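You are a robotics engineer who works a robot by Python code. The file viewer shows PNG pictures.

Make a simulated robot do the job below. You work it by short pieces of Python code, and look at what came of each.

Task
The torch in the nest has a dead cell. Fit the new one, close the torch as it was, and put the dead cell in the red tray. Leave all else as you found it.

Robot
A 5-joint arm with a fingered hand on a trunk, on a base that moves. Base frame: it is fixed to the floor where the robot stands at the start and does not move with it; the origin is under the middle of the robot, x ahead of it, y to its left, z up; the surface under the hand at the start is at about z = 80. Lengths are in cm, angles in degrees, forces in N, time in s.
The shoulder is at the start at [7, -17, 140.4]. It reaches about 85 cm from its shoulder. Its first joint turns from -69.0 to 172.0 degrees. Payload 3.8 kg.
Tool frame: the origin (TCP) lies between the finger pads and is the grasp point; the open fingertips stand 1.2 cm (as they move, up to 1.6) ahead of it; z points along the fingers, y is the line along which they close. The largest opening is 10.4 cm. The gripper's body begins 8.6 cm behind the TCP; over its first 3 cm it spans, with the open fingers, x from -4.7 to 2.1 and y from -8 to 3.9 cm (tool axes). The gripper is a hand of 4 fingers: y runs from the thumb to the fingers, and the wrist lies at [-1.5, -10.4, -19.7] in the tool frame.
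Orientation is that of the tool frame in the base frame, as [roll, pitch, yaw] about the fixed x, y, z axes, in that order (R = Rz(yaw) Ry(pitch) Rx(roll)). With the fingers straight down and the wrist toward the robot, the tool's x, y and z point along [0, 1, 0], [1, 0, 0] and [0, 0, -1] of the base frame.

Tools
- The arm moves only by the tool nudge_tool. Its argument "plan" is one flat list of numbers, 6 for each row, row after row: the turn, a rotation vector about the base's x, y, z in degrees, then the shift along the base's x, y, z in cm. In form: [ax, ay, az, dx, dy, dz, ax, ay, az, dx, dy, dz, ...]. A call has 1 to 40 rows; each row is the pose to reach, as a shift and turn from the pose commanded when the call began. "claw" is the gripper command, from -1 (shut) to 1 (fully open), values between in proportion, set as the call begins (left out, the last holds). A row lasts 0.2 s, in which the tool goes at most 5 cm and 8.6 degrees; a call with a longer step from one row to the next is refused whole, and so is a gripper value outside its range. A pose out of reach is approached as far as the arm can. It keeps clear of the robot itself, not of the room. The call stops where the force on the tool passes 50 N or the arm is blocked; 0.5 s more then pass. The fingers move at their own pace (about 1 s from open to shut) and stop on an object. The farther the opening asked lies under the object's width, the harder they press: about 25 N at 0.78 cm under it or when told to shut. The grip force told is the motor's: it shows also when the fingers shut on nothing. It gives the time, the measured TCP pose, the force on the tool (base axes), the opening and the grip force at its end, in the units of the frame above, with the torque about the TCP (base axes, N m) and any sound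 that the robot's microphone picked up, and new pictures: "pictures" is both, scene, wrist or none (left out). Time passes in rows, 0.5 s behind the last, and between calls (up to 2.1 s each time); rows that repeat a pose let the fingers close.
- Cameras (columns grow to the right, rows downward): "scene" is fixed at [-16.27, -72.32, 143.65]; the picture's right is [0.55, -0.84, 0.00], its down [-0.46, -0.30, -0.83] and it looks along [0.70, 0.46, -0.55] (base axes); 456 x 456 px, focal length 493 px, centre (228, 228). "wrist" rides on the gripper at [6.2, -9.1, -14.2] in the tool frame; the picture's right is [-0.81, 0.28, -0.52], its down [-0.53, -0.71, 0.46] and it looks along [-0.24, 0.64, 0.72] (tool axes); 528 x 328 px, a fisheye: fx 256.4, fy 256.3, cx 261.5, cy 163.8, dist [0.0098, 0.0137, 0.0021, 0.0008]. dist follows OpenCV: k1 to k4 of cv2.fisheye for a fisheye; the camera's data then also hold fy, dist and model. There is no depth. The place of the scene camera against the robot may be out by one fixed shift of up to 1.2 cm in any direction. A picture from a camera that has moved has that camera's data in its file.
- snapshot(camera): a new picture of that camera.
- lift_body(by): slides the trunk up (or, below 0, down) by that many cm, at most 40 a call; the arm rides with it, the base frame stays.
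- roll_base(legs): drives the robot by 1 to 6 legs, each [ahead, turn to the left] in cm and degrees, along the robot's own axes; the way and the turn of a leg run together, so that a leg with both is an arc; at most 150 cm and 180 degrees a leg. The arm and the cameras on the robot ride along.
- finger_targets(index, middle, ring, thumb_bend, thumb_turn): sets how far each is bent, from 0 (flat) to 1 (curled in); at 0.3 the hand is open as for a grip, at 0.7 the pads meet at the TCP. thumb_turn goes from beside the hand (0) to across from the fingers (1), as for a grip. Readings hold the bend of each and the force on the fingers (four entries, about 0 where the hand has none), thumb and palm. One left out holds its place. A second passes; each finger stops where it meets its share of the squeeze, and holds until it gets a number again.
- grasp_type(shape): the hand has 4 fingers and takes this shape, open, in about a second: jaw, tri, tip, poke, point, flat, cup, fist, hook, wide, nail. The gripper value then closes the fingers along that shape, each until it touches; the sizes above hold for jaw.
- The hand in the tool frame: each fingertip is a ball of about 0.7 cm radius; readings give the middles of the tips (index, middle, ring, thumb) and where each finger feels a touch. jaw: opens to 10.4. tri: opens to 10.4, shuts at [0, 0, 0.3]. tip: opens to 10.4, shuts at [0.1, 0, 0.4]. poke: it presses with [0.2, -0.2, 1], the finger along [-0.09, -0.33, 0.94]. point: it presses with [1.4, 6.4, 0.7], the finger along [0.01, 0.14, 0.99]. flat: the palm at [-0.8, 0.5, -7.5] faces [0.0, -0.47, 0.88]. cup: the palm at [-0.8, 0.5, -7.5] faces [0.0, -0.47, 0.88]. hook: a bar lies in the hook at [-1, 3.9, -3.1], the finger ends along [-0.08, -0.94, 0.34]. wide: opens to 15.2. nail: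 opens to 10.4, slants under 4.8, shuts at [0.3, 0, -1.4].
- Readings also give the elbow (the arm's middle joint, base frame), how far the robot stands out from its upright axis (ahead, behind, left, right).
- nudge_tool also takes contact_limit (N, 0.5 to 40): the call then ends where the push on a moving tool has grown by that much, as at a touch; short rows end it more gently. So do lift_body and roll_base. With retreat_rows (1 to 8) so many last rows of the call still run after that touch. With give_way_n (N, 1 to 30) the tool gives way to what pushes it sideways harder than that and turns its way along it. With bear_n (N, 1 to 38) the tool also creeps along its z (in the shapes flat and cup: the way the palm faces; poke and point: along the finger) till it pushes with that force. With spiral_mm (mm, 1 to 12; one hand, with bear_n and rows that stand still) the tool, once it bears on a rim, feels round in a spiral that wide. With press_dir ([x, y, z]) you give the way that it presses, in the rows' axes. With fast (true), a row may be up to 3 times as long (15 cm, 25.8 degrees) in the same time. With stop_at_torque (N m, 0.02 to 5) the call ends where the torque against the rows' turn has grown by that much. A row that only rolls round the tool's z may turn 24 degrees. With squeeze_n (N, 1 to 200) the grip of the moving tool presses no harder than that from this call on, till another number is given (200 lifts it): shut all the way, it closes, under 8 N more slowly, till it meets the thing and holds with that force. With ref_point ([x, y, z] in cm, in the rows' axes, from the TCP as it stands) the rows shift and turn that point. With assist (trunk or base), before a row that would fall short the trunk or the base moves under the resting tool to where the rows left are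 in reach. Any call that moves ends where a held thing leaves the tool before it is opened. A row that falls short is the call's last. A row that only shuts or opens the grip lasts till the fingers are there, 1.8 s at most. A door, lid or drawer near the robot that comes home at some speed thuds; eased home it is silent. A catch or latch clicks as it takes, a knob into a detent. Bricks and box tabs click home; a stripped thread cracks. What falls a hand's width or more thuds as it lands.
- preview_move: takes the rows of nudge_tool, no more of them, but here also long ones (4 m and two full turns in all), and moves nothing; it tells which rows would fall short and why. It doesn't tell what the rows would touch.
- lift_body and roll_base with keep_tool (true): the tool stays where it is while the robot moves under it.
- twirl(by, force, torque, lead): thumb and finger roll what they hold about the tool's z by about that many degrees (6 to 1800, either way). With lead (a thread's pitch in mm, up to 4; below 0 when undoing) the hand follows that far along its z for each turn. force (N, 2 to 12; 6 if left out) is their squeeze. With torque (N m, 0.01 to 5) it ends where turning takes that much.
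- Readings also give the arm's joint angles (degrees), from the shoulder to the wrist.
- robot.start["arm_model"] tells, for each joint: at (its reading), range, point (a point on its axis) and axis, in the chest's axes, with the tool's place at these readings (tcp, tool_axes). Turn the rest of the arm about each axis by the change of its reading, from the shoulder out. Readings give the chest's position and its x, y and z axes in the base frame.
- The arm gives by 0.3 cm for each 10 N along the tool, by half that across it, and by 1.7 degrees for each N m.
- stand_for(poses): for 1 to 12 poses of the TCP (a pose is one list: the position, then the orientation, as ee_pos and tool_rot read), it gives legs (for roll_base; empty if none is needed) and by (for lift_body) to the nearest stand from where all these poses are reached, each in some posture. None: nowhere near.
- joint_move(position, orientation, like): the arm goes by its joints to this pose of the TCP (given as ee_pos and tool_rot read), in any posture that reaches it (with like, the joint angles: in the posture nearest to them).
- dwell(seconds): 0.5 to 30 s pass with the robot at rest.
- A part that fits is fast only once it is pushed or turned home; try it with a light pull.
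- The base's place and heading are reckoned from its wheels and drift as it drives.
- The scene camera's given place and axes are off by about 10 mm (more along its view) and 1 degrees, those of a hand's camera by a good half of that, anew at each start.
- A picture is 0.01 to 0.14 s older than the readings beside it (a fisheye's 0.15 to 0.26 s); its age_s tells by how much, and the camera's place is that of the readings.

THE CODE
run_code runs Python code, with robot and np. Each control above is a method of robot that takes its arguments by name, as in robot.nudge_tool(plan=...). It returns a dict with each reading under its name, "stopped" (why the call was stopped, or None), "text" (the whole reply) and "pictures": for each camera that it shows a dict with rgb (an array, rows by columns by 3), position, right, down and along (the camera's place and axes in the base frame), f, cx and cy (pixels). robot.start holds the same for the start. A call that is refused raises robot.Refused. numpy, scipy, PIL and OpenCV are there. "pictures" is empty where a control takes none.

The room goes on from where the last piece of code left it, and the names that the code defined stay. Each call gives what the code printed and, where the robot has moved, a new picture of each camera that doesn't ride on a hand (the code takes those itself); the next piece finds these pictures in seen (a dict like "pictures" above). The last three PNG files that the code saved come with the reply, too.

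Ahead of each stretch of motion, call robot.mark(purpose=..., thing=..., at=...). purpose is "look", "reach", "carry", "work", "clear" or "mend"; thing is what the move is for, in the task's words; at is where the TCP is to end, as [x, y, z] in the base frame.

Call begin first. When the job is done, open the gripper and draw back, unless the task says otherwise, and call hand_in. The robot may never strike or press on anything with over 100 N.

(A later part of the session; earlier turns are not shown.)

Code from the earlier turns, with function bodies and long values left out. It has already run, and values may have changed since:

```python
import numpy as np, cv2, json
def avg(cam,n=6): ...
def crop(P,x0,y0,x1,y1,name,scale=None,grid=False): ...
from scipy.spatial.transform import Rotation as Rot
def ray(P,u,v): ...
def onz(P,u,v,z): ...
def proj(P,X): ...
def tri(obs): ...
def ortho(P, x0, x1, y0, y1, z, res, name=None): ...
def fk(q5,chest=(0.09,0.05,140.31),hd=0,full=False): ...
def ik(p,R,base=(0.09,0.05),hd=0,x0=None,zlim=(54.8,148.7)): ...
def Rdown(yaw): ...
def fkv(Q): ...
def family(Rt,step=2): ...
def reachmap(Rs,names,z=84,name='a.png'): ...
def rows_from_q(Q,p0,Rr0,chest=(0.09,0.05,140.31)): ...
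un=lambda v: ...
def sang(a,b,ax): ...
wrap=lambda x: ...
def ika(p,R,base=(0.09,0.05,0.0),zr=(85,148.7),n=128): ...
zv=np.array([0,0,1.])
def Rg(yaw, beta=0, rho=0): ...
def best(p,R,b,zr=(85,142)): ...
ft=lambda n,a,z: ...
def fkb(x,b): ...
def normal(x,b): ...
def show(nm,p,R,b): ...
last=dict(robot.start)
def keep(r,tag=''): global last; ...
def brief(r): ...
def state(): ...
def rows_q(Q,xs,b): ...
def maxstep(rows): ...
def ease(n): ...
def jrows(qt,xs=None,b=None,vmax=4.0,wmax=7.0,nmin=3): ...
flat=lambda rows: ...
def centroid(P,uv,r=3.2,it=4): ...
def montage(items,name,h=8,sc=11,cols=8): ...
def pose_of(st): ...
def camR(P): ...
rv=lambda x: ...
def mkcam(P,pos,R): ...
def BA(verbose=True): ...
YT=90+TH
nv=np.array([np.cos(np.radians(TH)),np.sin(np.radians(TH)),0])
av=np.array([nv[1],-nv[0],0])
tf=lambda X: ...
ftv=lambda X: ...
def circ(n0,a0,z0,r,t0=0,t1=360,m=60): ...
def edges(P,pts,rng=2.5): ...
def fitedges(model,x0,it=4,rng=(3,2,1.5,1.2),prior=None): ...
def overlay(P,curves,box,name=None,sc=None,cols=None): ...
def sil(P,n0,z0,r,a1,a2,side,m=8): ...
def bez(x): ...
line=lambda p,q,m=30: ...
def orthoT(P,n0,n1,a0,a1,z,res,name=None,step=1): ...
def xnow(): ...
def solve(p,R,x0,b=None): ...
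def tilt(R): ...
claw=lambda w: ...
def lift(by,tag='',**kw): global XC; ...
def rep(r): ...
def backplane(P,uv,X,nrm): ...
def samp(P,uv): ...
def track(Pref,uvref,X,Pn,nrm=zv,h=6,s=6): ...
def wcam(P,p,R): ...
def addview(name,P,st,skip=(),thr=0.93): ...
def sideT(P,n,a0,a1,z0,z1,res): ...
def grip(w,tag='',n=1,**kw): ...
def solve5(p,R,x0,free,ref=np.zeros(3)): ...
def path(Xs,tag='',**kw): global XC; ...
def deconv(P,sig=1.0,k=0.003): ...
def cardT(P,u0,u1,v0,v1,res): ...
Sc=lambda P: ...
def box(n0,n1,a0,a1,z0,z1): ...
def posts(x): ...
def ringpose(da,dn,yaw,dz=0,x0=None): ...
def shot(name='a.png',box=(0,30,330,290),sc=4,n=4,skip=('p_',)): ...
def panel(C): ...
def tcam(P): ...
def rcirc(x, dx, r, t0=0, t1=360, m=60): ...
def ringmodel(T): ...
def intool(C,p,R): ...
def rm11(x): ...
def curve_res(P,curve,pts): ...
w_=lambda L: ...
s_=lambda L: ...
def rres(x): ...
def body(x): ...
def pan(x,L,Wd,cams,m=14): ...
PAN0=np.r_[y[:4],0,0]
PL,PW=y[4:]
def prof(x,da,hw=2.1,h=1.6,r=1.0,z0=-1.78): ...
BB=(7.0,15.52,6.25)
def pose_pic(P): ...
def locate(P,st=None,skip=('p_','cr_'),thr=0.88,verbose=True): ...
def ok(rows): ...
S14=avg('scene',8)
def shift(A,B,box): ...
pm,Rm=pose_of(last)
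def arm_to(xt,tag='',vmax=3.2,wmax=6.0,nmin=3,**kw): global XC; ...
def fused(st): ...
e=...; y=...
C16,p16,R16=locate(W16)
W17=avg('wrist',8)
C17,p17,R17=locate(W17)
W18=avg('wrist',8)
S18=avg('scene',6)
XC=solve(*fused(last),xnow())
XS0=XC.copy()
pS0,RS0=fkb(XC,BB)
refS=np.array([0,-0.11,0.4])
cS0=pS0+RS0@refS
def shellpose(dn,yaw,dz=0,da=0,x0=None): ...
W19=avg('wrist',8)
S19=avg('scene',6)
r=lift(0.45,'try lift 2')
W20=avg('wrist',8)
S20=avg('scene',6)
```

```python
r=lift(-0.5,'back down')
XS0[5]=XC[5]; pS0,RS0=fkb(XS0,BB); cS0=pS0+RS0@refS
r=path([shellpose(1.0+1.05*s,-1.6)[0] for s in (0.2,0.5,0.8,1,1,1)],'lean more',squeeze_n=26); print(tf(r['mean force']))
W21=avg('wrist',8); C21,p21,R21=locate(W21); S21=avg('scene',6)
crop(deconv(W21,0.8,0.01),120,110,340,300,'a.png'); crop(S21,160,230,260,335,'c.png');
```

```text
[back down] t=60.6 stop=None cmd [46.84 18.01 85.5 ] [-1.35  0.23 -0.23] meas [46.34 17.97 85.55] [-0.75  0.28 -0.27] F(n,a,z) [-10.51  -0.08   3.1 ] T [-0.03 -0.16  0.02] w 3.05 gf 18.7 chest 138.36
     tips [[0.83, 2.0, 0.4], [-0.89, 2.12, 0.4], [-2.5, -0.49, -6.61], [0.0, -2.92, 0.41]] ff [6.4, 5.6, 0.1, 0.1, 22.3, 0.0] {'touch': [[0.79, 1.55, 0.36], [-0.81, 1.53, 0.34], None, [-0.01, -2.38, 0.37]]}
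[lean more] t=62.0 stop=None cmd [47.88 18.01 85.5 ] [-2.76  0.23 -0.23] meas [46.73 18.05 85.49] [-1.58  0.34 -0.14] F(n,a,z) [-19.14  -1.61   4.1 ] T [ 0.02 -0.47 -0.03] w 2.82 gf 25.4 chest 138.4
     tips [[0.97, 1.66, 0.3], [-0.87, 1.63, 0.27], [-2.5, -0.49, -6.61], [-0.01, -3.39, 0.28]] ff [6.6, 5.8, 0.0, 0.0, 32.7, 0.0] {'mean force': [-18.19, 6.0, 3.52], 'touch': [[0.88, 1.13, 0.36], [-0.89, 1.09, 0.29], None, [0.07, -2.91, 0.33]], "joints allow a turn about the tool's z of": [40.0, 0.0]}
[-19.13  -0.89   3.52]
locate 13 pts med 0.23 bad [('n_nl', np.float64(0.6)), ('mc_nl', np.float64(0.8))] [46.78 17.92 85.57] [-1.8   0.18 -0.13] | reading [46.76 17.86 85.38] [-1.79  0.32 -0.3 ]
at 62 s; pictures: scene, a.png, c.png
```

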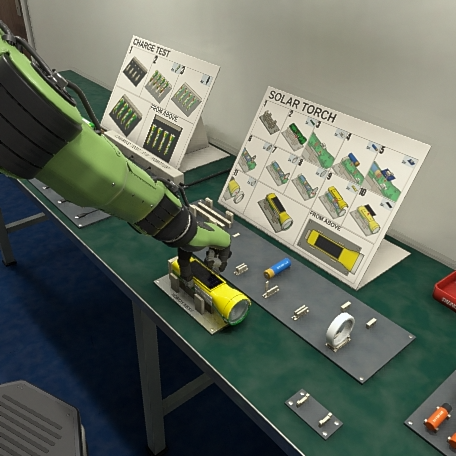

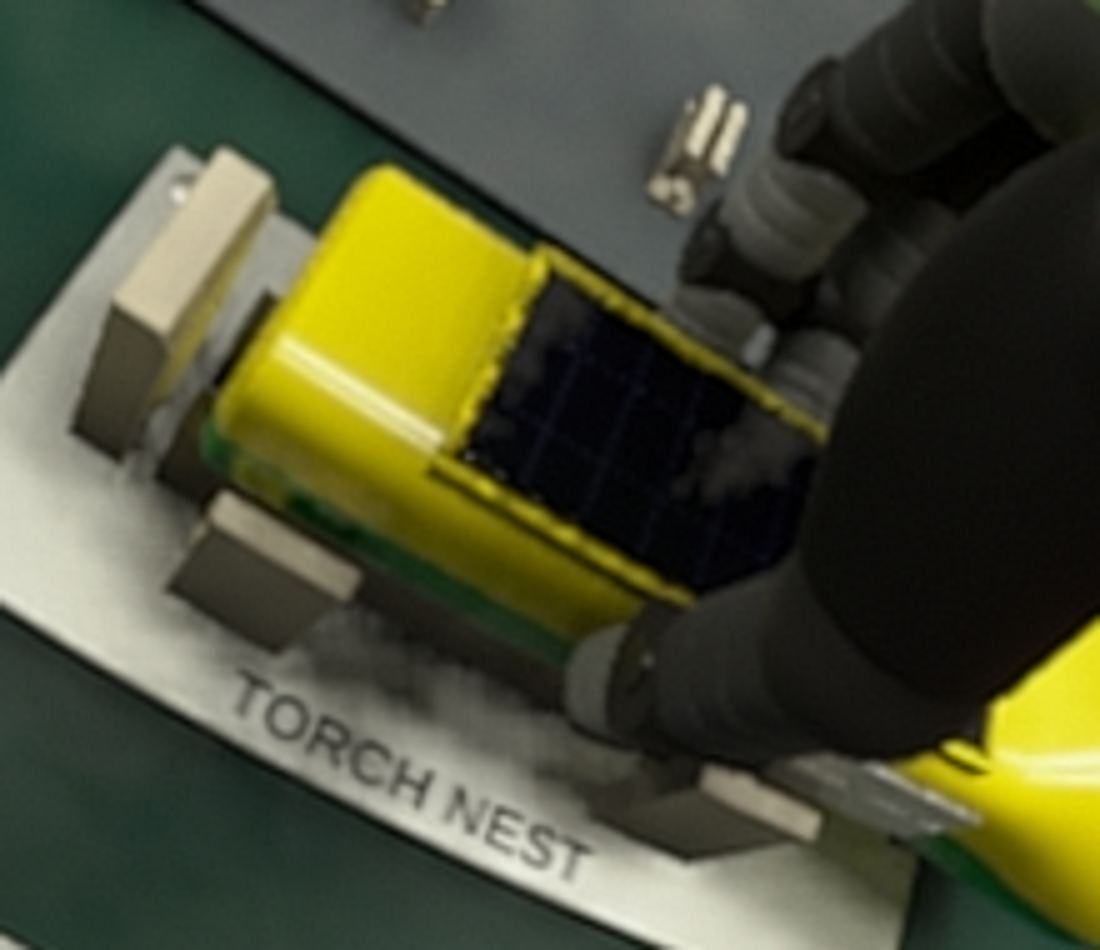

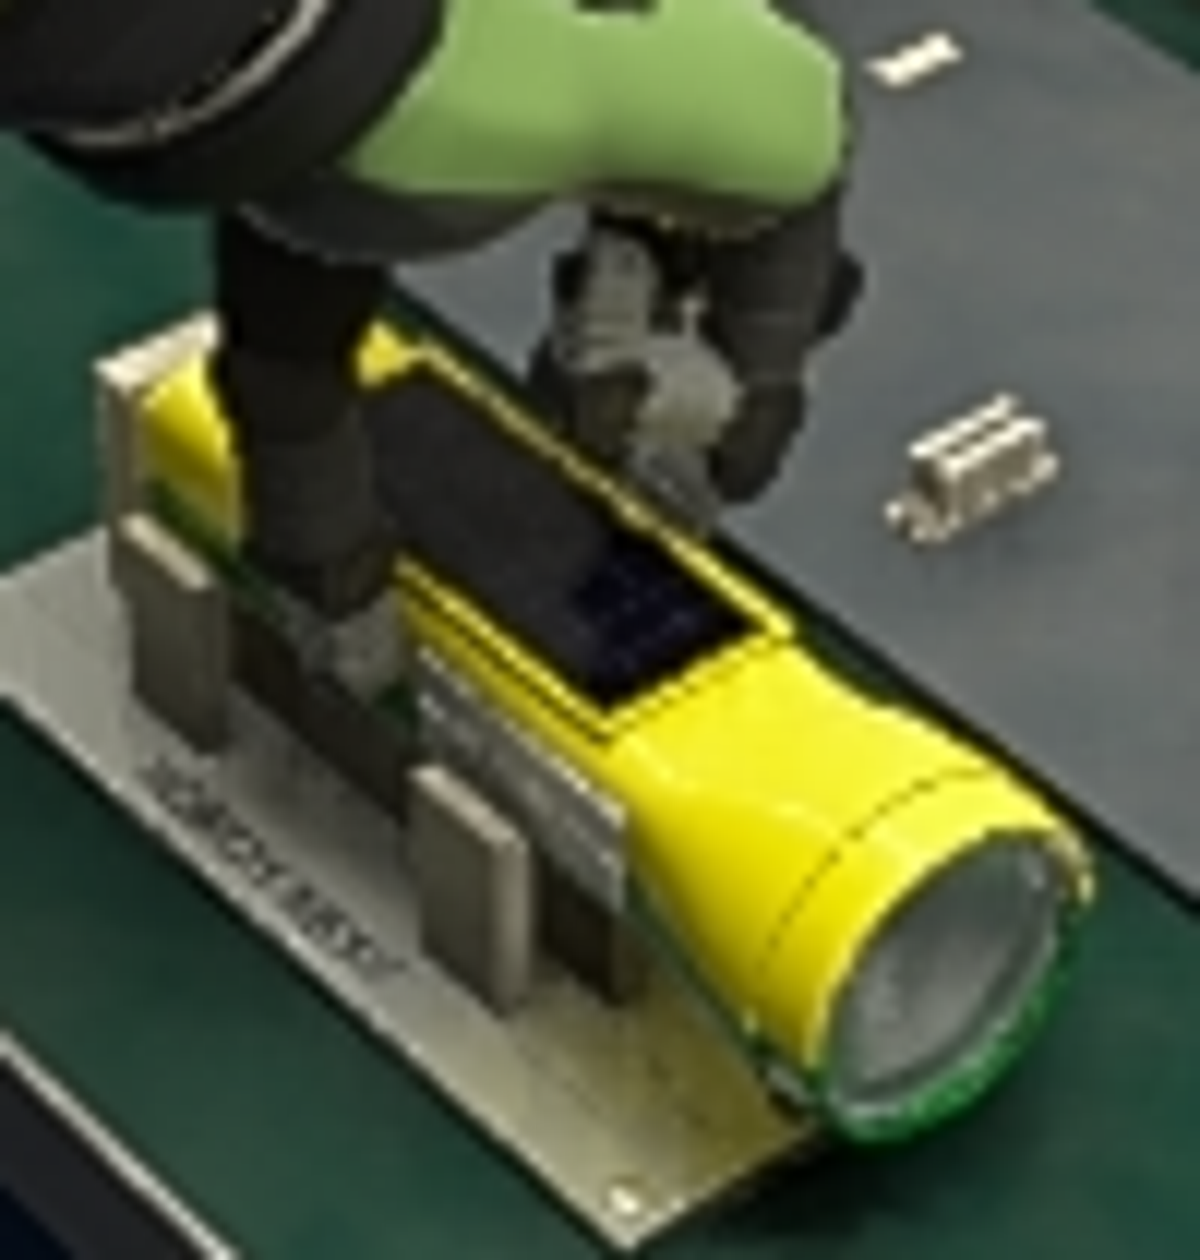

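```python
r=lift(0.55,'try lift 3')
W22=avg('wrist',8); C22,p22,R22=locate(W22); S22=avg('scene',6)
crop(deconv(W22,0.8,0.01),120,110,340,300,'a.png'); crop(S22,160,230,260,335,'c.png');
```

```text
[try lift 3] t=62.6 stop=None cmd [47.88 18.01 86.05] [-2.76  0.23 -0.23] meas [46.86 18.03 85.86] [-1.57  0.34 -0.2 ] F(n,a,z) [-17.86  -1.14  -2.2 ] T [ 0.01 -0.4  -0.05] w 2.73 gf 24.8 chest 138.69
     tips [[0.97, 1.66, 0.3], [-0.87, 1.63, 0.27], [-2.5, -0.49, -6.61], [-0.01, -3.39, 0.28]] ff [6.3, 5.7, 0.0, 0.1, 30.4, 0.0] {'touch': [[0.91, 1.09, 0.24], [-0.88, 1.09, 0.32], None, [-0.02, -2.93, 0.39]]}
locate 13 pts med 0.20 bad [('n_nl', np.float64(0.6)), ('n_nr', np.float64(0.6)), ('mc_nl', np.float64(0.7))] [46.82 17.96 85.78] [-1.73  0.23 -0.17] | reading [46.86 18.   86.01] [-1.69  0.3  -0.28]
at 63 s; pictures: scene, a.png, c.png
```

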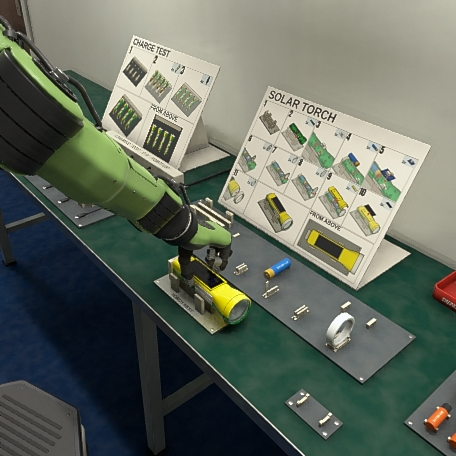

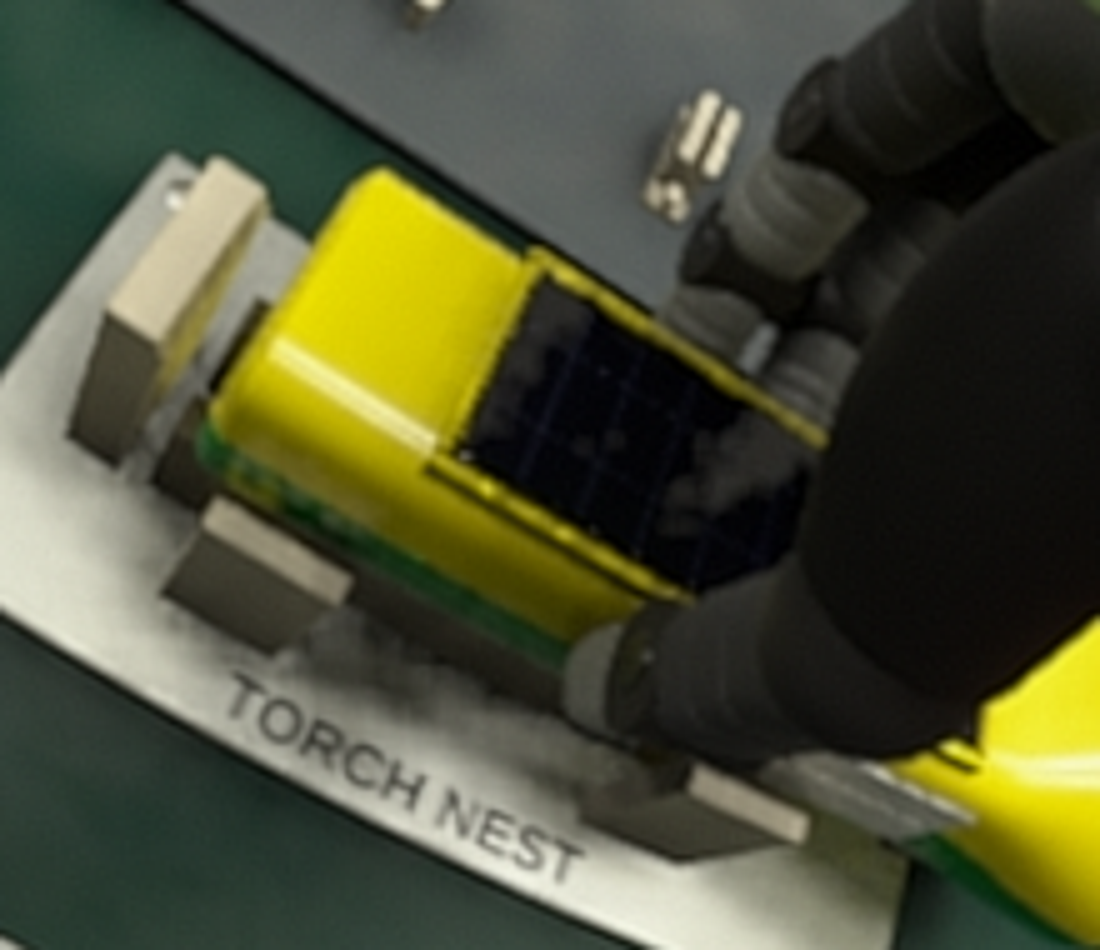

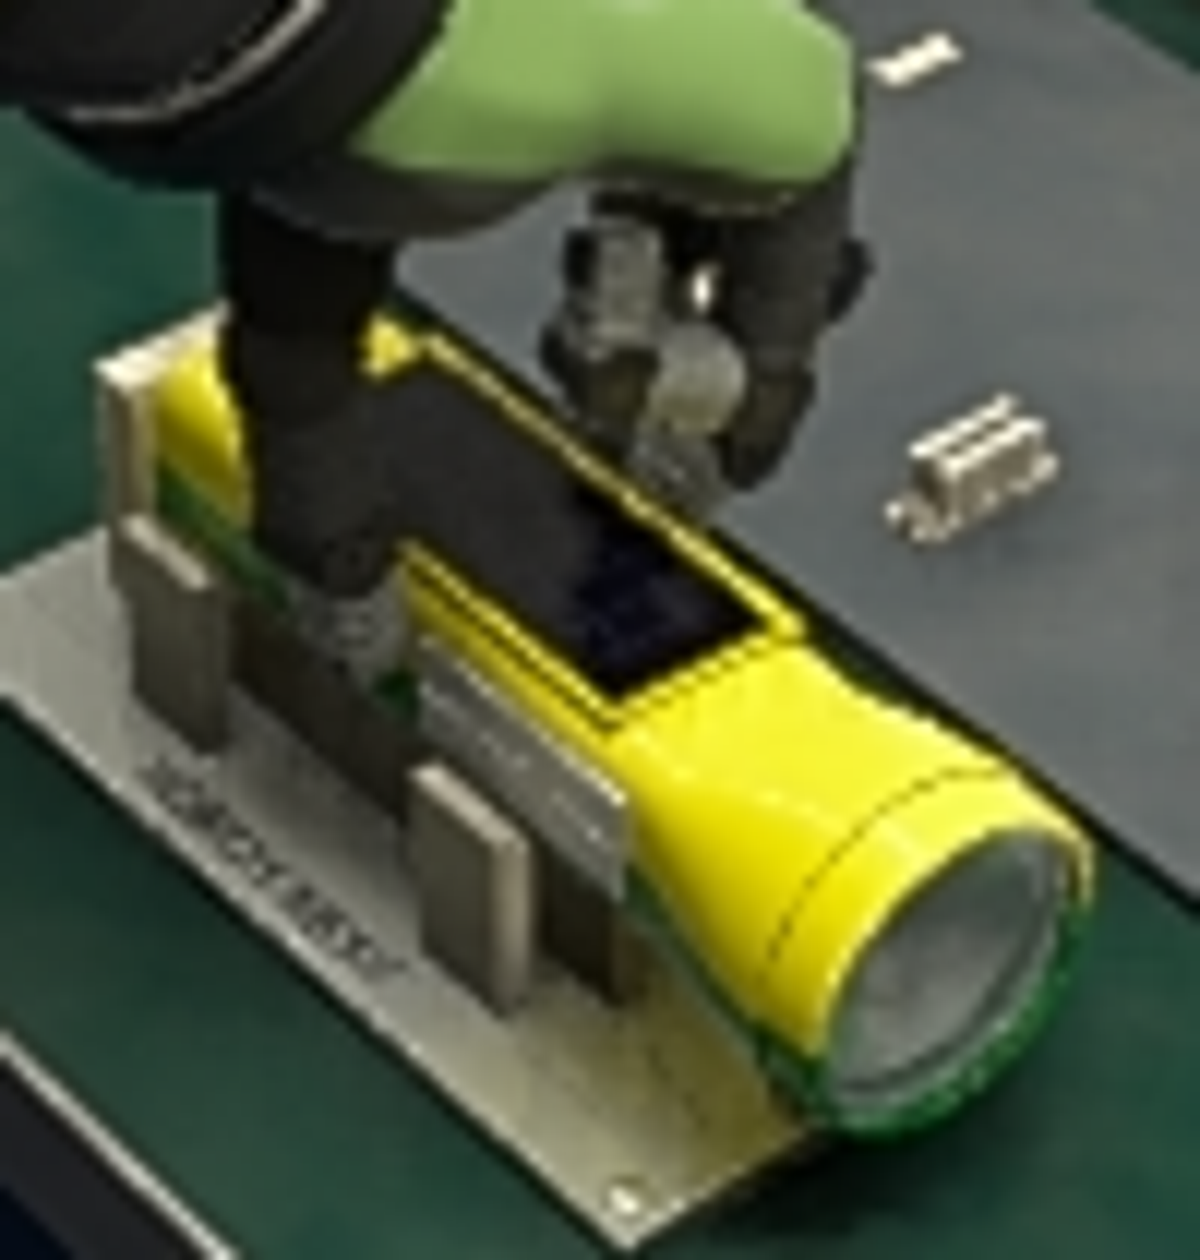

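```python
r=lift(-0.5,'back down')
XS0[5]=XC[5]; pS0,RS0=fkb(XS0,BB); cS0=pS0+RS0@refS
r=path([shellpose(d,-1.6)[0] for d in (1.8,1.3,0.8,0.35,0.1,0.08,0.08)],'unlean',squeeze_n=8); print(tf(r['mean force']))
W23=avg('wrist',8); C23,p23,R23=locate(W23); S23=avg('scene',6)
y,e=fitedges(lambda y:pan(y,PL,PW,[C23]),[45.85,18.68,86.42,0.2,0,0],rng=(2,1.5,1.2,1),prior=lambda y:np.r_[(y[2]-PAN0[2])/0.02,y[4]/0.2,y[5]/0.3]); print('panel',y,e)
# outline of the curled ring finger in the tool frame
pm,Rm=np.array([40.4,-41.24,92.83]),Rot.from_euler('xyz',[179.7,0.5,75.3],degrees=True).as_matrix(); TS14=intool(Sc(S14),pm+av*0.1,Rm)
for u,v in ((970,560),(950,630),(850,540),(740,610),(740,665),(700,470)): print(backplane(TS14,np.array([[225+u/15,215+v/15]]),np.array([-2.6,0,0]),np.array([1.,0,0])))
for be in (-40,-32,-25,25,32,40): show('beta %d'%be,ft(45.85,17.3,84.8),Rg(YT,be),BB)
crop(S23,160,230,260,335,'c.png');
```

```text
[back down] t=63.4 stop=None cmd [47.88 18.01 85.55] [-2.76  0.23 -0.23] meas [46.87 18.03 85.56] [-1.92  0.31 -0.19] F(n,a,z) [-19.79   0.13   5.  ] T [ 0.01 -0.33 -0.02] w 2.77 gf 24.6 chest 138.46
     tips [[0.75, 1.51, 0.31], [-0.89, 1.47, 0.13], [-2.5, -0.49, -6.61], [-0.01, -3.39, 0.28]] ff [6.8, 6.2, 0.0, 0.0, 33.0, 0.0] {'touch': [[0.78, 1.03, 0.35], [-0.85, 0.97, 0.18], None, [-0.01, -2.96, 0.31]]}
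[unlean] t=64.8 stop=None cmd [45.93 18.01 85.55] [-0.1   0.23 -0.23] meas [46.09 17.93 85.63] [-0.33  0.18 -0.13] F(n,a,z) [ 1.18 -0.23  6.5 ] T [-0.02  0.07  0.02] w 3.3 gf 8.6 chest 138.37
     tips [[0.9, 1.97, 0.42], [-0.75, 2.01, 0.27], [-2.5, -0.49, -6.61], [-0.06, -3.01, 0.35]] ff [5.2, 6.0, 0.0, 0.0, 9.7, 0.1] {'touch': [[0.86, 1.45, 0.42], [-0.97, 1.6, 0.24], None, [0.0, -2.53, 0.38]], "joints allow a turn about the tool's z of": [20.0, 0.0]}
Traceback (most recent call last):
  File "code53", line 3, in <module>
    r=path([shellpose(d,-1.6)[0] for d in (1.8,1.3,0.8,0.35,0.1,0.08,0.08)],'unlean',squeeze_n=8); print(tf(r['mean force']))
                                                                                                            ~^^^^^^^^^^^^^^
KeyError: 'mean force'
at 65 s; pictures: scene
```

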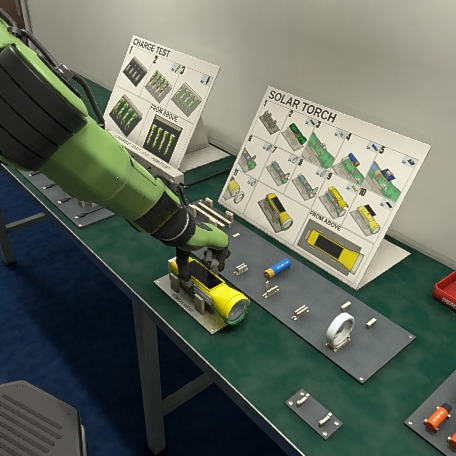

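```python
W23=avg('wrist',8); C23,p23,R23=locate(W23); S23=avg('scene',6)
y,e=fitedges(lambda y:pan(y,PL,PW,[C23]),[45.85,18.68,86.42,0.2,0,0],rng=(2,1.5,1.2,1),prior=lambda y:np.r_[(y[2]-PAN0[2])/0.02,y[4]/0.2,y[5]/0.3]); print('panel',y,e)
pm,Rm=np.array([40.4,-41.24,92.83]),Rot.from_euler('xyz',[179.7,0.5,75.3],degrees=True).as_matrix(); TS14=intool(Sc(S14),pm+av*0.1,Rm)
for u,v in ((970,560),(950,630),(850,540),(740,610),(740,665),(700,470)): print(backplane(TS14,np.array([[225+u/15,215+v/15]]),np.array([-2.6,0,0]),np.array([1.,0,0])))
for be in (-40,-32,-25,25,32,40): show('beta %d'%be,ft(45.85,17.3,84.8),Rg(YT,be),BB)
crop(S23,160,230,260,335,'c.png');
```

```text
locate 14 pts med 0.26 bad [('n_nl', np.float64(0.8)), ('mc_nl', np.float64(0.6))] [46.18 17.85 85.64] [-0.39  0.1  -0.13] | reading [46.1  17.77 85.55] [-0.3   0.22 -0.21]
panel [45.84 18.46 86.42  1.32 -0.01  0.01] 0.2925416306568037
[[-2.6   3.89 -2.21]]
[[-2.6   3.67 -1.37]]
[[-2.6   1.88 -3.44]]
[[-2.6   0.22 -3.33]]
[[-2.6   0.29 -2.57]]
[[-2.6  -0.57 -5.51]]
    beta -40 [-46.  77. 133. -89.  67. 122.] m11 N(n,a,z) [0.1  0.62 0.78] M [ 23. -21.  -0.]
    beta -32 [-53.  82. 128. -77.  79. 125.] m13 N(n,a,z) [0.4  0.32 0.86] M [ 17. -37. -10.]
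    beta -25 none
    beta 25 [-49.  64.  84.  12.  97. 137.] m17 N(n,a,z) [-0.57  0.04  0.82] M [ -6.  15. -10.]
    beta 32 [-48.  64.  79.  22. 101. 136.] m18 N(n,a,z) [-0.55 -0.03  0.83] M [ -8.  12. -13.]
    beta 40 [-47.  63.  74.  32. 105. 134.] m19 N(n,a,z) [-0.53 -0.1   0.84] M [-10.  10. -15.]
at 65 s; pictures: c.png
```

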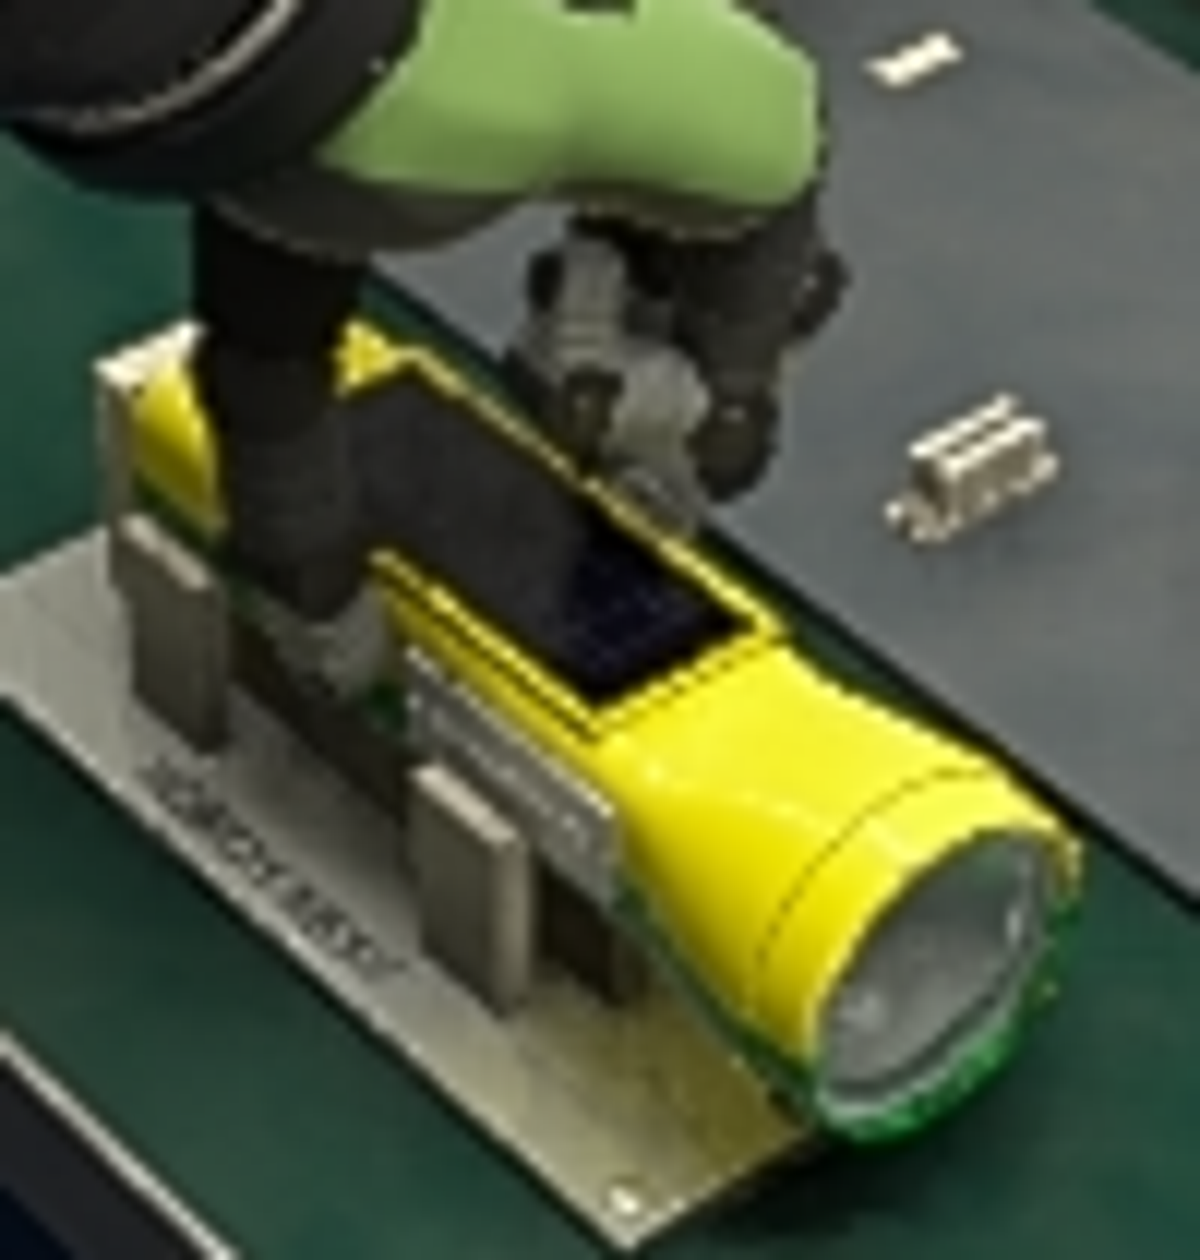

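```python
robot.mark(purpose='mend',thing="torch's upper shell",at=[float(v) for v in ft(45.85,16.9,84.9)])
r=grip(6.2,'open',n=2)
XC=solve(*fused(last),xnow())
r=lift(3.3,'up')
r=keep(robot.finger_targets(ring=0.3),'ring out'); rep(r); print(r['bend'],r['shape'])
W24=avg('wrist',8); C24,p24,R24=locate(W24); S24=avg('scene',6)
y,e=fitedges(lambda y:pan(y,PL,PW,[C24]),[45.85,18.55,86.42,1,0,0],rng=(2,1.5,1.2,1),prior=lambda y:np.r_[(y[2]-PAN0[2])/0.02,y[4]/0.2,y[5]/0.3]); print('panel',y,e); PAN2=y
crop(S24,160,200,280,335,'c.png');
```

```text
[open] t=67.2 stop=None cmd [45.93 18.01 85.55] [-0.1   0.23 -0.23] meas [46.11 17.94 85.67] [-0.3   0.22  0.  ] F(n,a,z) [-0.03 -0.1   0.7 ] T [0.01 0.01 0.02] w 6.18 gf 0.0 chest 138.37
     tips [[0.89, 3.76, 0.45], [-0.75, 3.8, 0.39], [-2.51, -0.75, -5.58], [0.02, -3.86, 0.32]] ff [0.1, 0.0, 0.1, 0.2, 0.0, 0.1] {'mean force': [0.13, -0.02, 0.49], "joints allow a turn about the tool's z of": [10.0, 0.0]}
[up] t=68.2 stop=None cmd [46.11 17.94 88.97] [-0.3   0.22  0.  ] meas [46.28 17.86 88.98] [-0.4   0.21 -0.14] F(n,a,z) [-0.17 -0.99 -0.4 ] T [-0.   -0.01 -0.03] w 6.18 gf 0.1 chest 141.77
     tips [[0.89, 3.76, 0.45], [-0.75, 3.8, 0.39], [-2.51, -0.75, -5.58], [0.02, -3.86, 0.32]] ff [0.0, 0.1, 0.0, 0.1, 0.0, 0.0] {}
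[ring out] t=69.5 stop=None cmd [46.11 17.94 88.97] [-0.3   0.22  0.  ] meas [46.24 17.88 89.  ] [-0.36  0.19 -0.13] F(n,a,z) [-0.56 -0.15 -1.  ] T [ 0.01  0.01 -0.03] w 6.24 gf 0.1 chest 141.77
     tips [[0.89, 3.76, 0.45], [-0.75, 3.8, 0.39], [-2.75, -0.68, -4.6], [0.02, -3.86, 0.32]] ff [0.1, 0.1, 0.1, 0.0, 0.0, 0.0] {'mean force': [-0.15, 0.27, 0.18]}
[0.46, 0.46, 0.89, 0.46, 1.0] fingers
locate 17 pts med 0.18 bad [('m_fl', np.float64(2.0))] [46.28 17.84 88.98] [-0.37  0.16 -0.02] | reading [46.2  17.75 88.84] [-0.35  0.16 -0.12]
panel [45.79 18.5  86.42  0.42 -0.    0.01] 0.14630638447508443
at 69 s; pictures: scene, c.png
```

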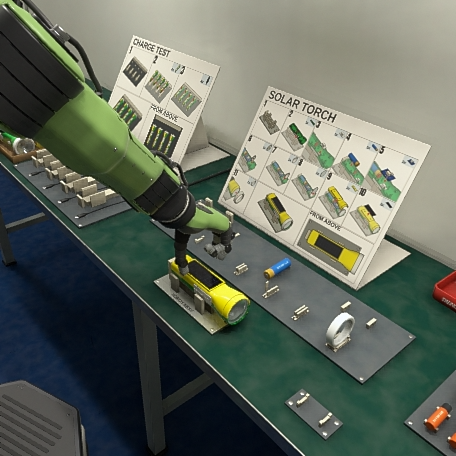

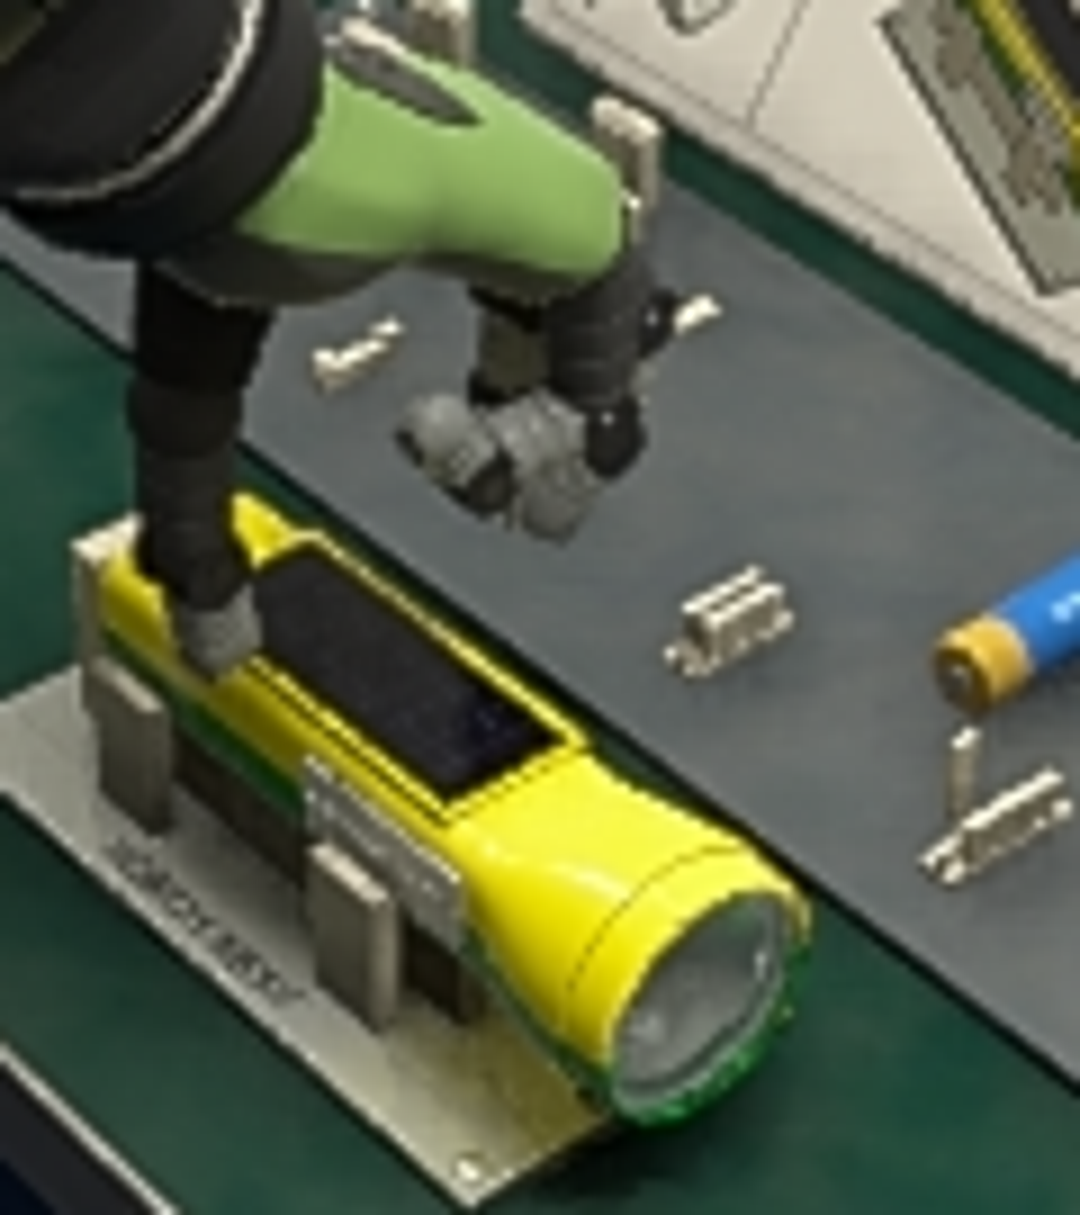

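```python
pP=ft(45.83,16.6,84.83); RP=Rg(YT+0.4,33,-4)
XC=solve((p24+fused(last)[0])/2,R24,xnow())
xP=solve(pP,RP,[-48,64,79,22,101,136]); print(xP,normal(xP,BB))
print(np.array([tf(fkb(np.r_[XC[:5]+(xP[:5]-XC[:5])*s,XC[5]],BB)[0]) for s in np.linspace(0,1,6)]))
r=arm_to(xP,'tilt',squeeze_n=25); print(r['bend'],r['shape'])
W25=avg('wrist',8); C25,p25,R25=locate(W25); S25=avg('scene',6)
crop(W25,0,0,528,328,'a.png',scale=3); crop(S25,160,200,280,335,'c.png');
```

```text
[-45.2   59.55  77.22  24.04  95.37 136.41] (array([-0.56, -0.03,  0.83]), array([ -8.64,  13.02, -15.13]))
[[46.26 17.86 88.99]
 [46.63 17.46 88.63]
 [46.78 17.12 88.57]
 [46.7  16.86 88.8 ]
 [46.38 16.68 89.29]
 [45.83 16.6  90.05]]
[tilt] t=72.1 stop=None cmd [45.83 16.6  90.05] [-3.77 33.   -1.54] meas [45.76 16.7  90.05] [-4.13 32.89 -1.4 ] F(n,a,z) [ 0.58 -0.16 -0.3 ] T [ 0.01  0.05 -0.03] w 6.28 gf 0.1 chest 141.77
     tips [[0.89, 3.76, 0.45], [-0.75, 3.8, 0.39], [-2.67, 3.74, -0.4], [0.02, -3.86, 0.32]] ff [0.0, 0.0, 0.1, 0.0, 0.0, 0.0] {"joints allow a turn about the tool's z of": [0.0, 0.0]}
[0.46, 0.46, 0.48, 0.46, 1.0] fingers
locate 13 pts med 0.10 bad [('m_fl', np.float64(1.3)), ('card_bl', np.float64(0.8))] [45.89 16.6  90.08] [-4.15 32.8  -1.24] | reading [45.81 16.6  90.13] [-4.16 32.89 -1.5 ]
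at 72 s; pictures: scene, a.png, c.png
```

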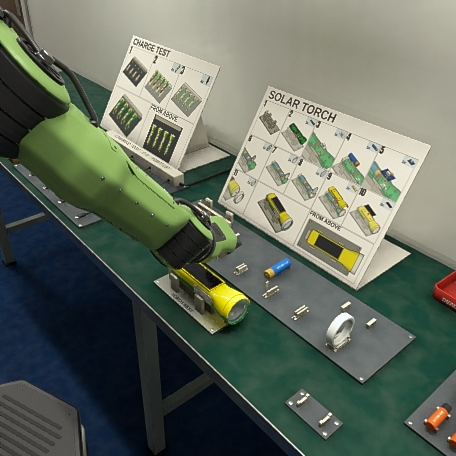

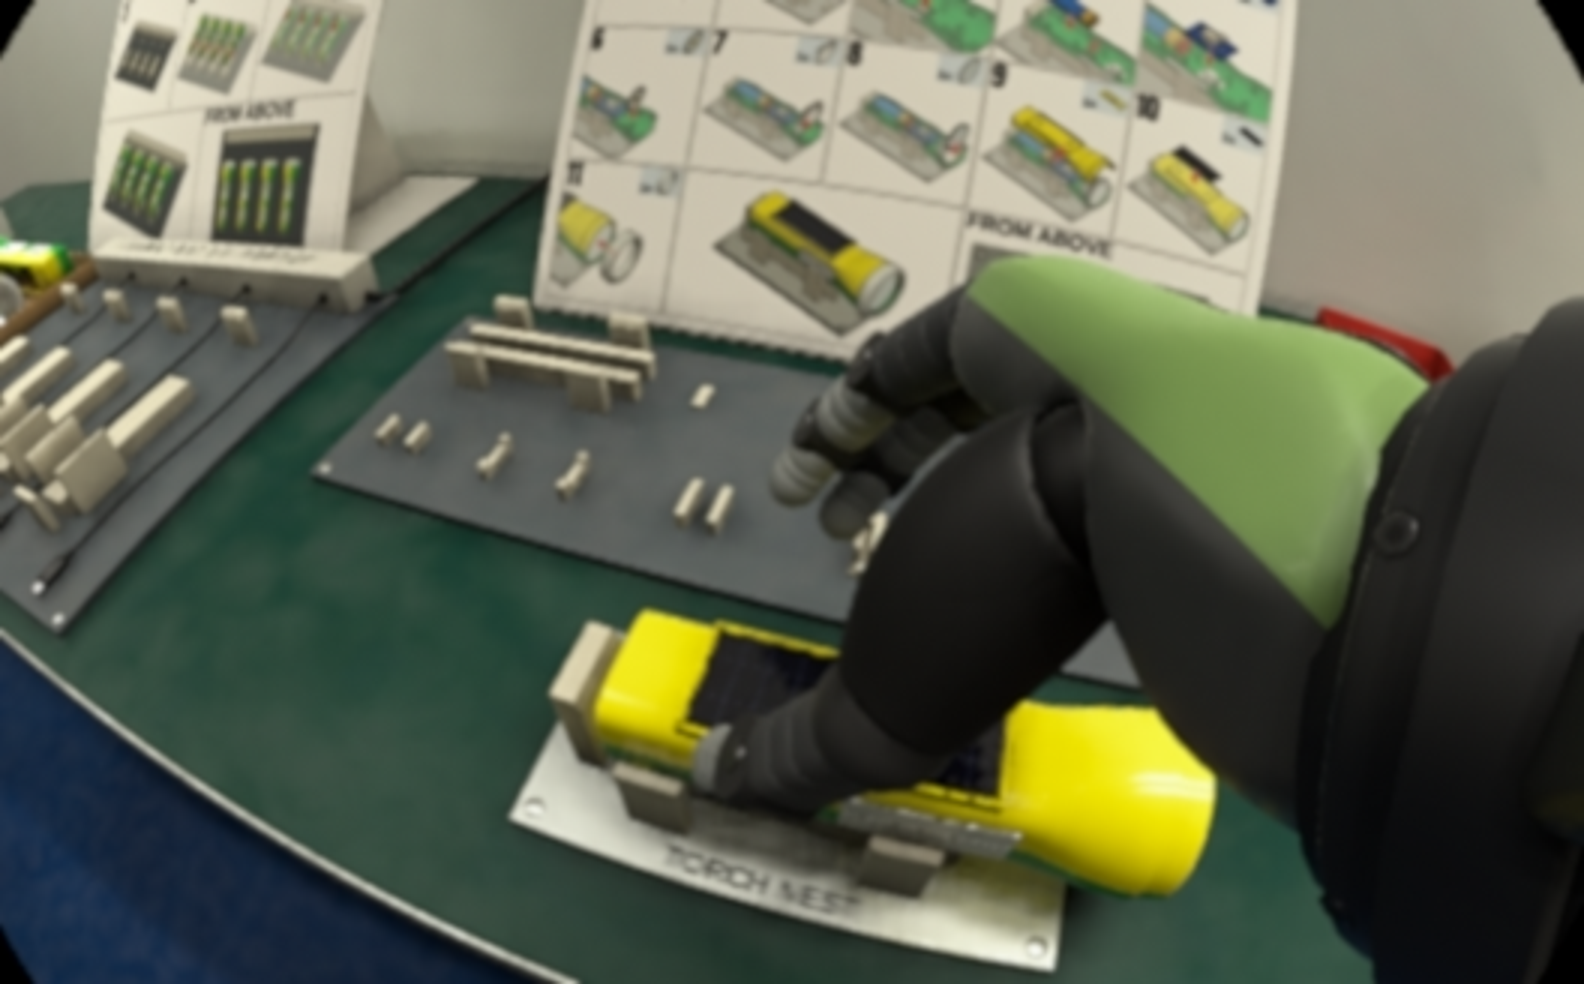

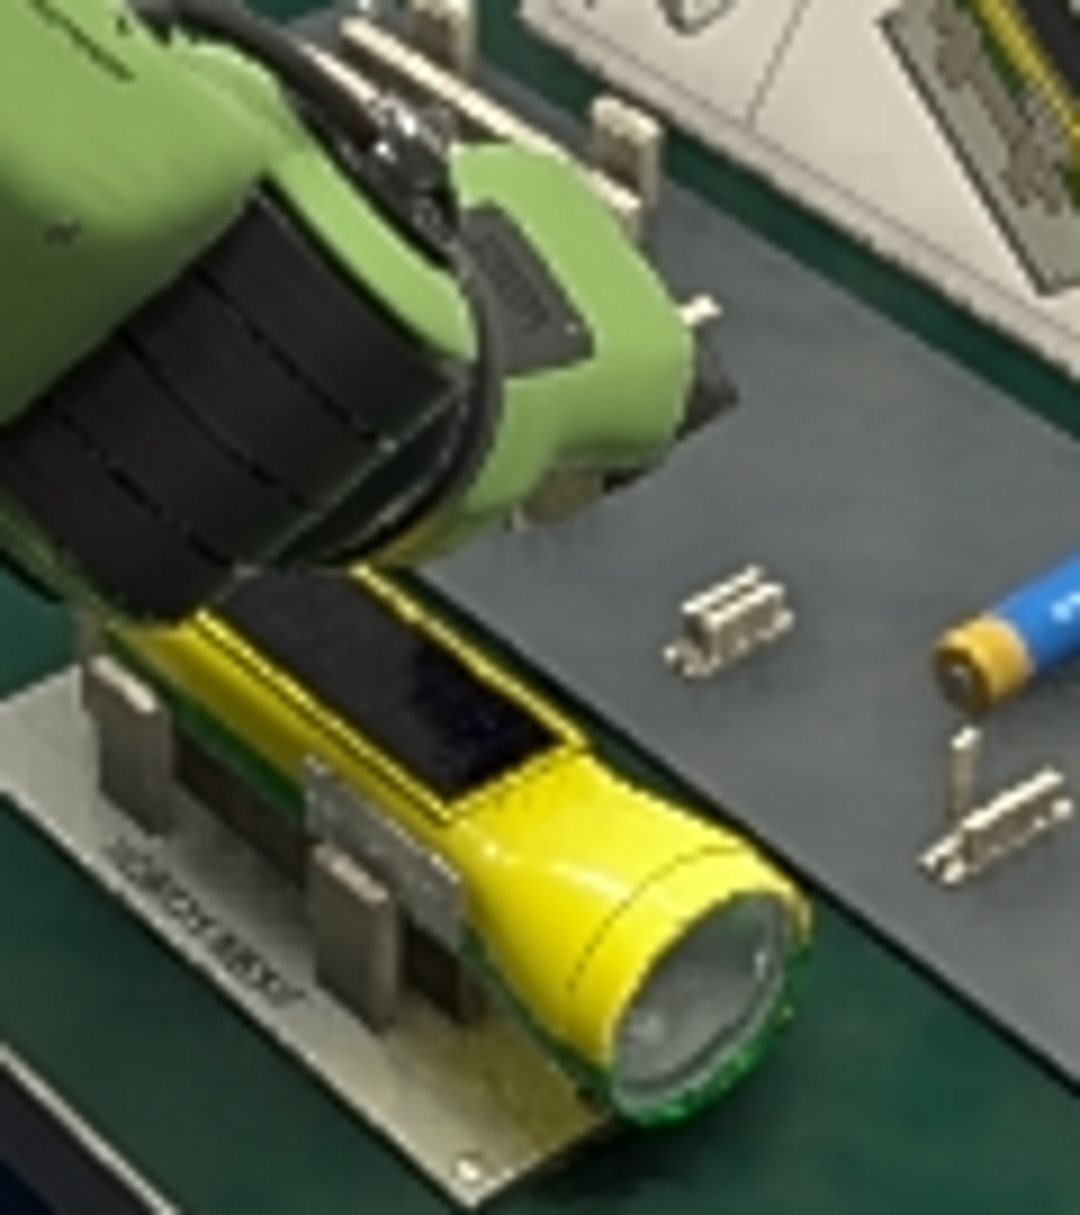

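```python
XC=solve((p25+fused(last)[0])/2,R25,xnow())
r=lift(84.83-fkb(XC,BB)[0][2],'down to pry',contact_limit=6); print(r['bend'])
W26=avg('wrist',8); C26,p26,R26=locate(W26); S26=avg('scene',6)
print([tf(p26+R26@t) for t in last['fingertips']])
y,e=fitedges(lambda y:pan(y,PL,PW,[C26])[:3],PAN2,rng=(2,1.5,1.2,1),prior=lambda y:np.r_[(y[2]-PAN0[2])/0.1,y[4]/0.2,y[5]/0.3]); print('panel',y,e)
cs=[np.array([p26+R26@t]) for t in last['fingertips']]+[body(PAN2)(np.linspace([-2.1,-6.6,-1.78],[-2.1,5,-1.78],20))]
overlay(deconv(C26,0.8,0.01),cs,(170,110,420,320),'a.png');
```

```text
[down to pry] t=75.8 stop=None cmd [45.83 16.65 84.83] [-4.15 32.8  -1.24] meas [45.83 16.66 84.96] [-4.09 32.77 -1.36] F(n,a,z) [-0.    0.73  0.2 ] T [0.   0.01 0.02] w 6.25 gf 0.0 chest 136.9
     tips [[0.89, 3.76, 0.45], [-0.75, 3.8, 0.39], [-2.79, 5.92, -0.04], [0.02, -3.86, 0.32]] ff [0.1, 0.0, 0.0, 0.0, 0.0, 0.0] {}
[0.46, 0.46, 0.3, 0.45, 1.0]
locate 12 pts med 0.10 bad [('m_fl', np.float64(2.8)), ('mc_nl', np.float64(0.8))] [45.9  16.64 85.02] [-4.19 32.73 -1.3 ] | reading [45.86 16.7  84.87] [-4.19 32.75 -1.52]
[array([49.64, 15.64, 85.4 ]), array([49.74, 17.05, 84.57]), array([51.92, 19.  , 83.99]), array([42.07, 16.45, 84.47])]
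panel [45.78 18.53 86.43  0.38  0.    0.02] 0.26357917111869367
at 76 s; pictures: scene, a.png
```

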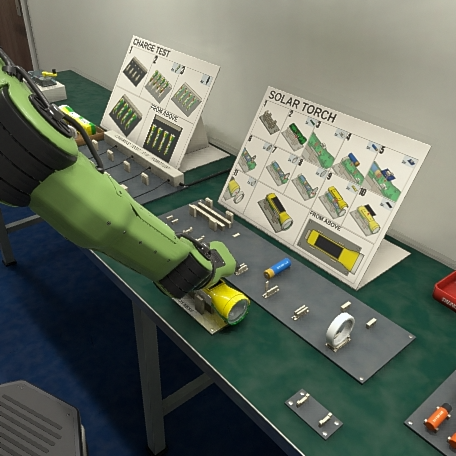

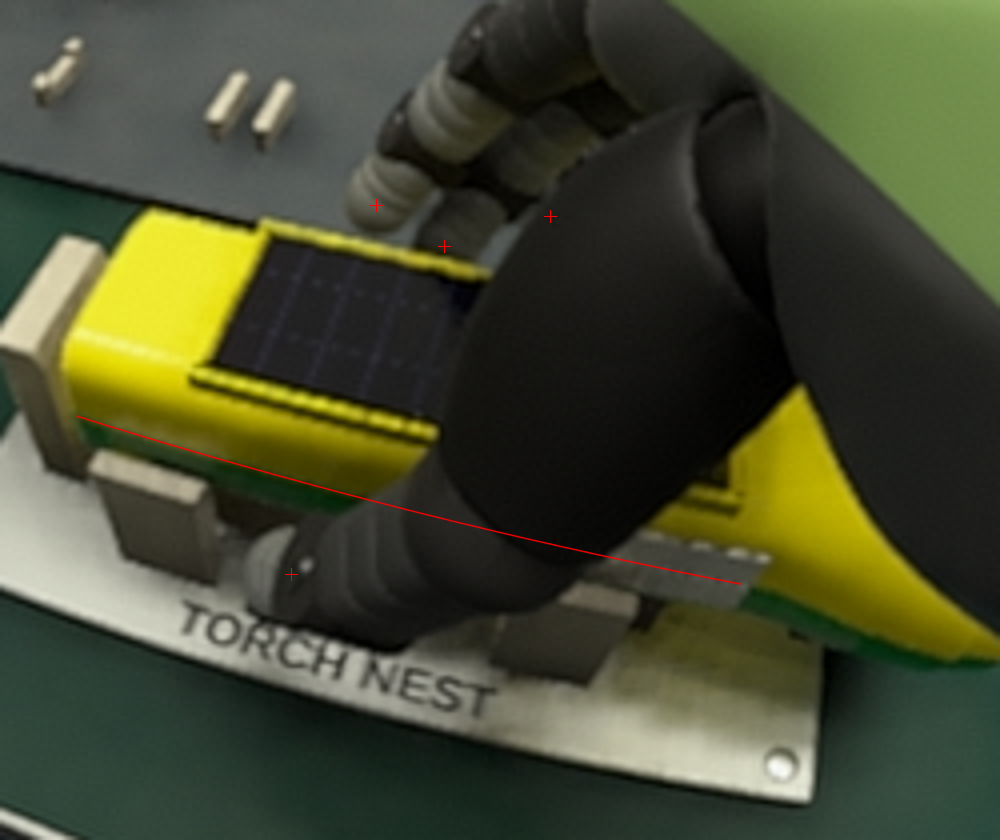

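```python
r=lift(-0.17,'trim')
r=keep(robot.finger_targets(index=0.72,middle=0.72,thumb_bend=0.72),'close pry'); rep(r); print(r['bend'])
W27=avg('wrist',8); C27,p27,R27=locate(W27)
print('tips',[tf(p27+R27@t) for t in last['fingertips']]); print('touch',[None if t is None else tf(p27+R27@t) for t in last.get('touch',[])])
cs=[np.array([p27+R27@t]) for t in last['fingertips']]+[body(PAN2)(np.linspace([-2.1,-6.6,-1.78],[-2.1,5,-1.78],20))]
overlay(deconv(C27,0.8,0.01),cs,(170,110,420,320),'a.png');
```

```text
[trim] t=76.4 stop=None cmd [45.83 16.65 84.66] [-4.15 32.8  -1.24] meas [45.85 16.68 84.73] [-4.13 32.78 -1.37] F(n,a,z) [ 0.36 -0.2  -0.2 ] T [ 0.02  0.02 -0.01] w 6.25 gf 0.1 chest 136.52
     tips [[0.89, 3.76, 0.45], [-0.75, 3.8, 0.39], [-2.79, 5.92, -0.04], [0.02, -3.86, 0.32]] ff [0.0, 0.0, 0.0, 0.1, 0.0, 0.1] {}
[close pry] t=77.6 stop=None cmd [45.83 16.65 84.66] [-4.15 32.8  -1.24] meas [45.65 16.74 84.8 ] [-4.11 32.88 -1.47] F(n,a,z) [-6.56  1.42  5.4 ] T [ 0.01 -0.12  0.01] w 3.59 gf 15.1 chest 136.57
     tips [[0.81, 2.77, 0.64], [-1.18, 2.62, 0.62], [-2.79, 5.92, -0.04], [0.03, -2.36, 0.58]] ff [6.3, 6.1, 0.0, 0.0, 18.7, 0.0] {'mean force': [-3.99, 0.29, 1.81], 'touch': [[0.77, 2.28, 0.71], [-1.23, 2.25, 0.67], None, [0.02, -1.73, 0.64]]}
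[0.53, 0.54, 0.3, 0.66, 1.0]
locate 12 pts med 0.13 bad [('m_fl', np.float64(3.0)), ('mc_nl', np.float64(0.8))] [45.61 16.72 84.75] [-4.26 32.71 -1.22] | reading [45.54 16.73 84.77] [-4.12 32.87 -1.46]
tips [array([48.38, 15.69, 84.86]), array([48.31, 17.38, 83.79]), array([51.62, 19.09, 83.73]), array([43.29, 16.38, 84.1 ])]
touch [array([47.89, 15.69, 84.74]), array([47.94, 17.39, 83.69]), None, array([43.92, 16.35, 84.09])]
at 78 s; pictures: scene, a.png
```

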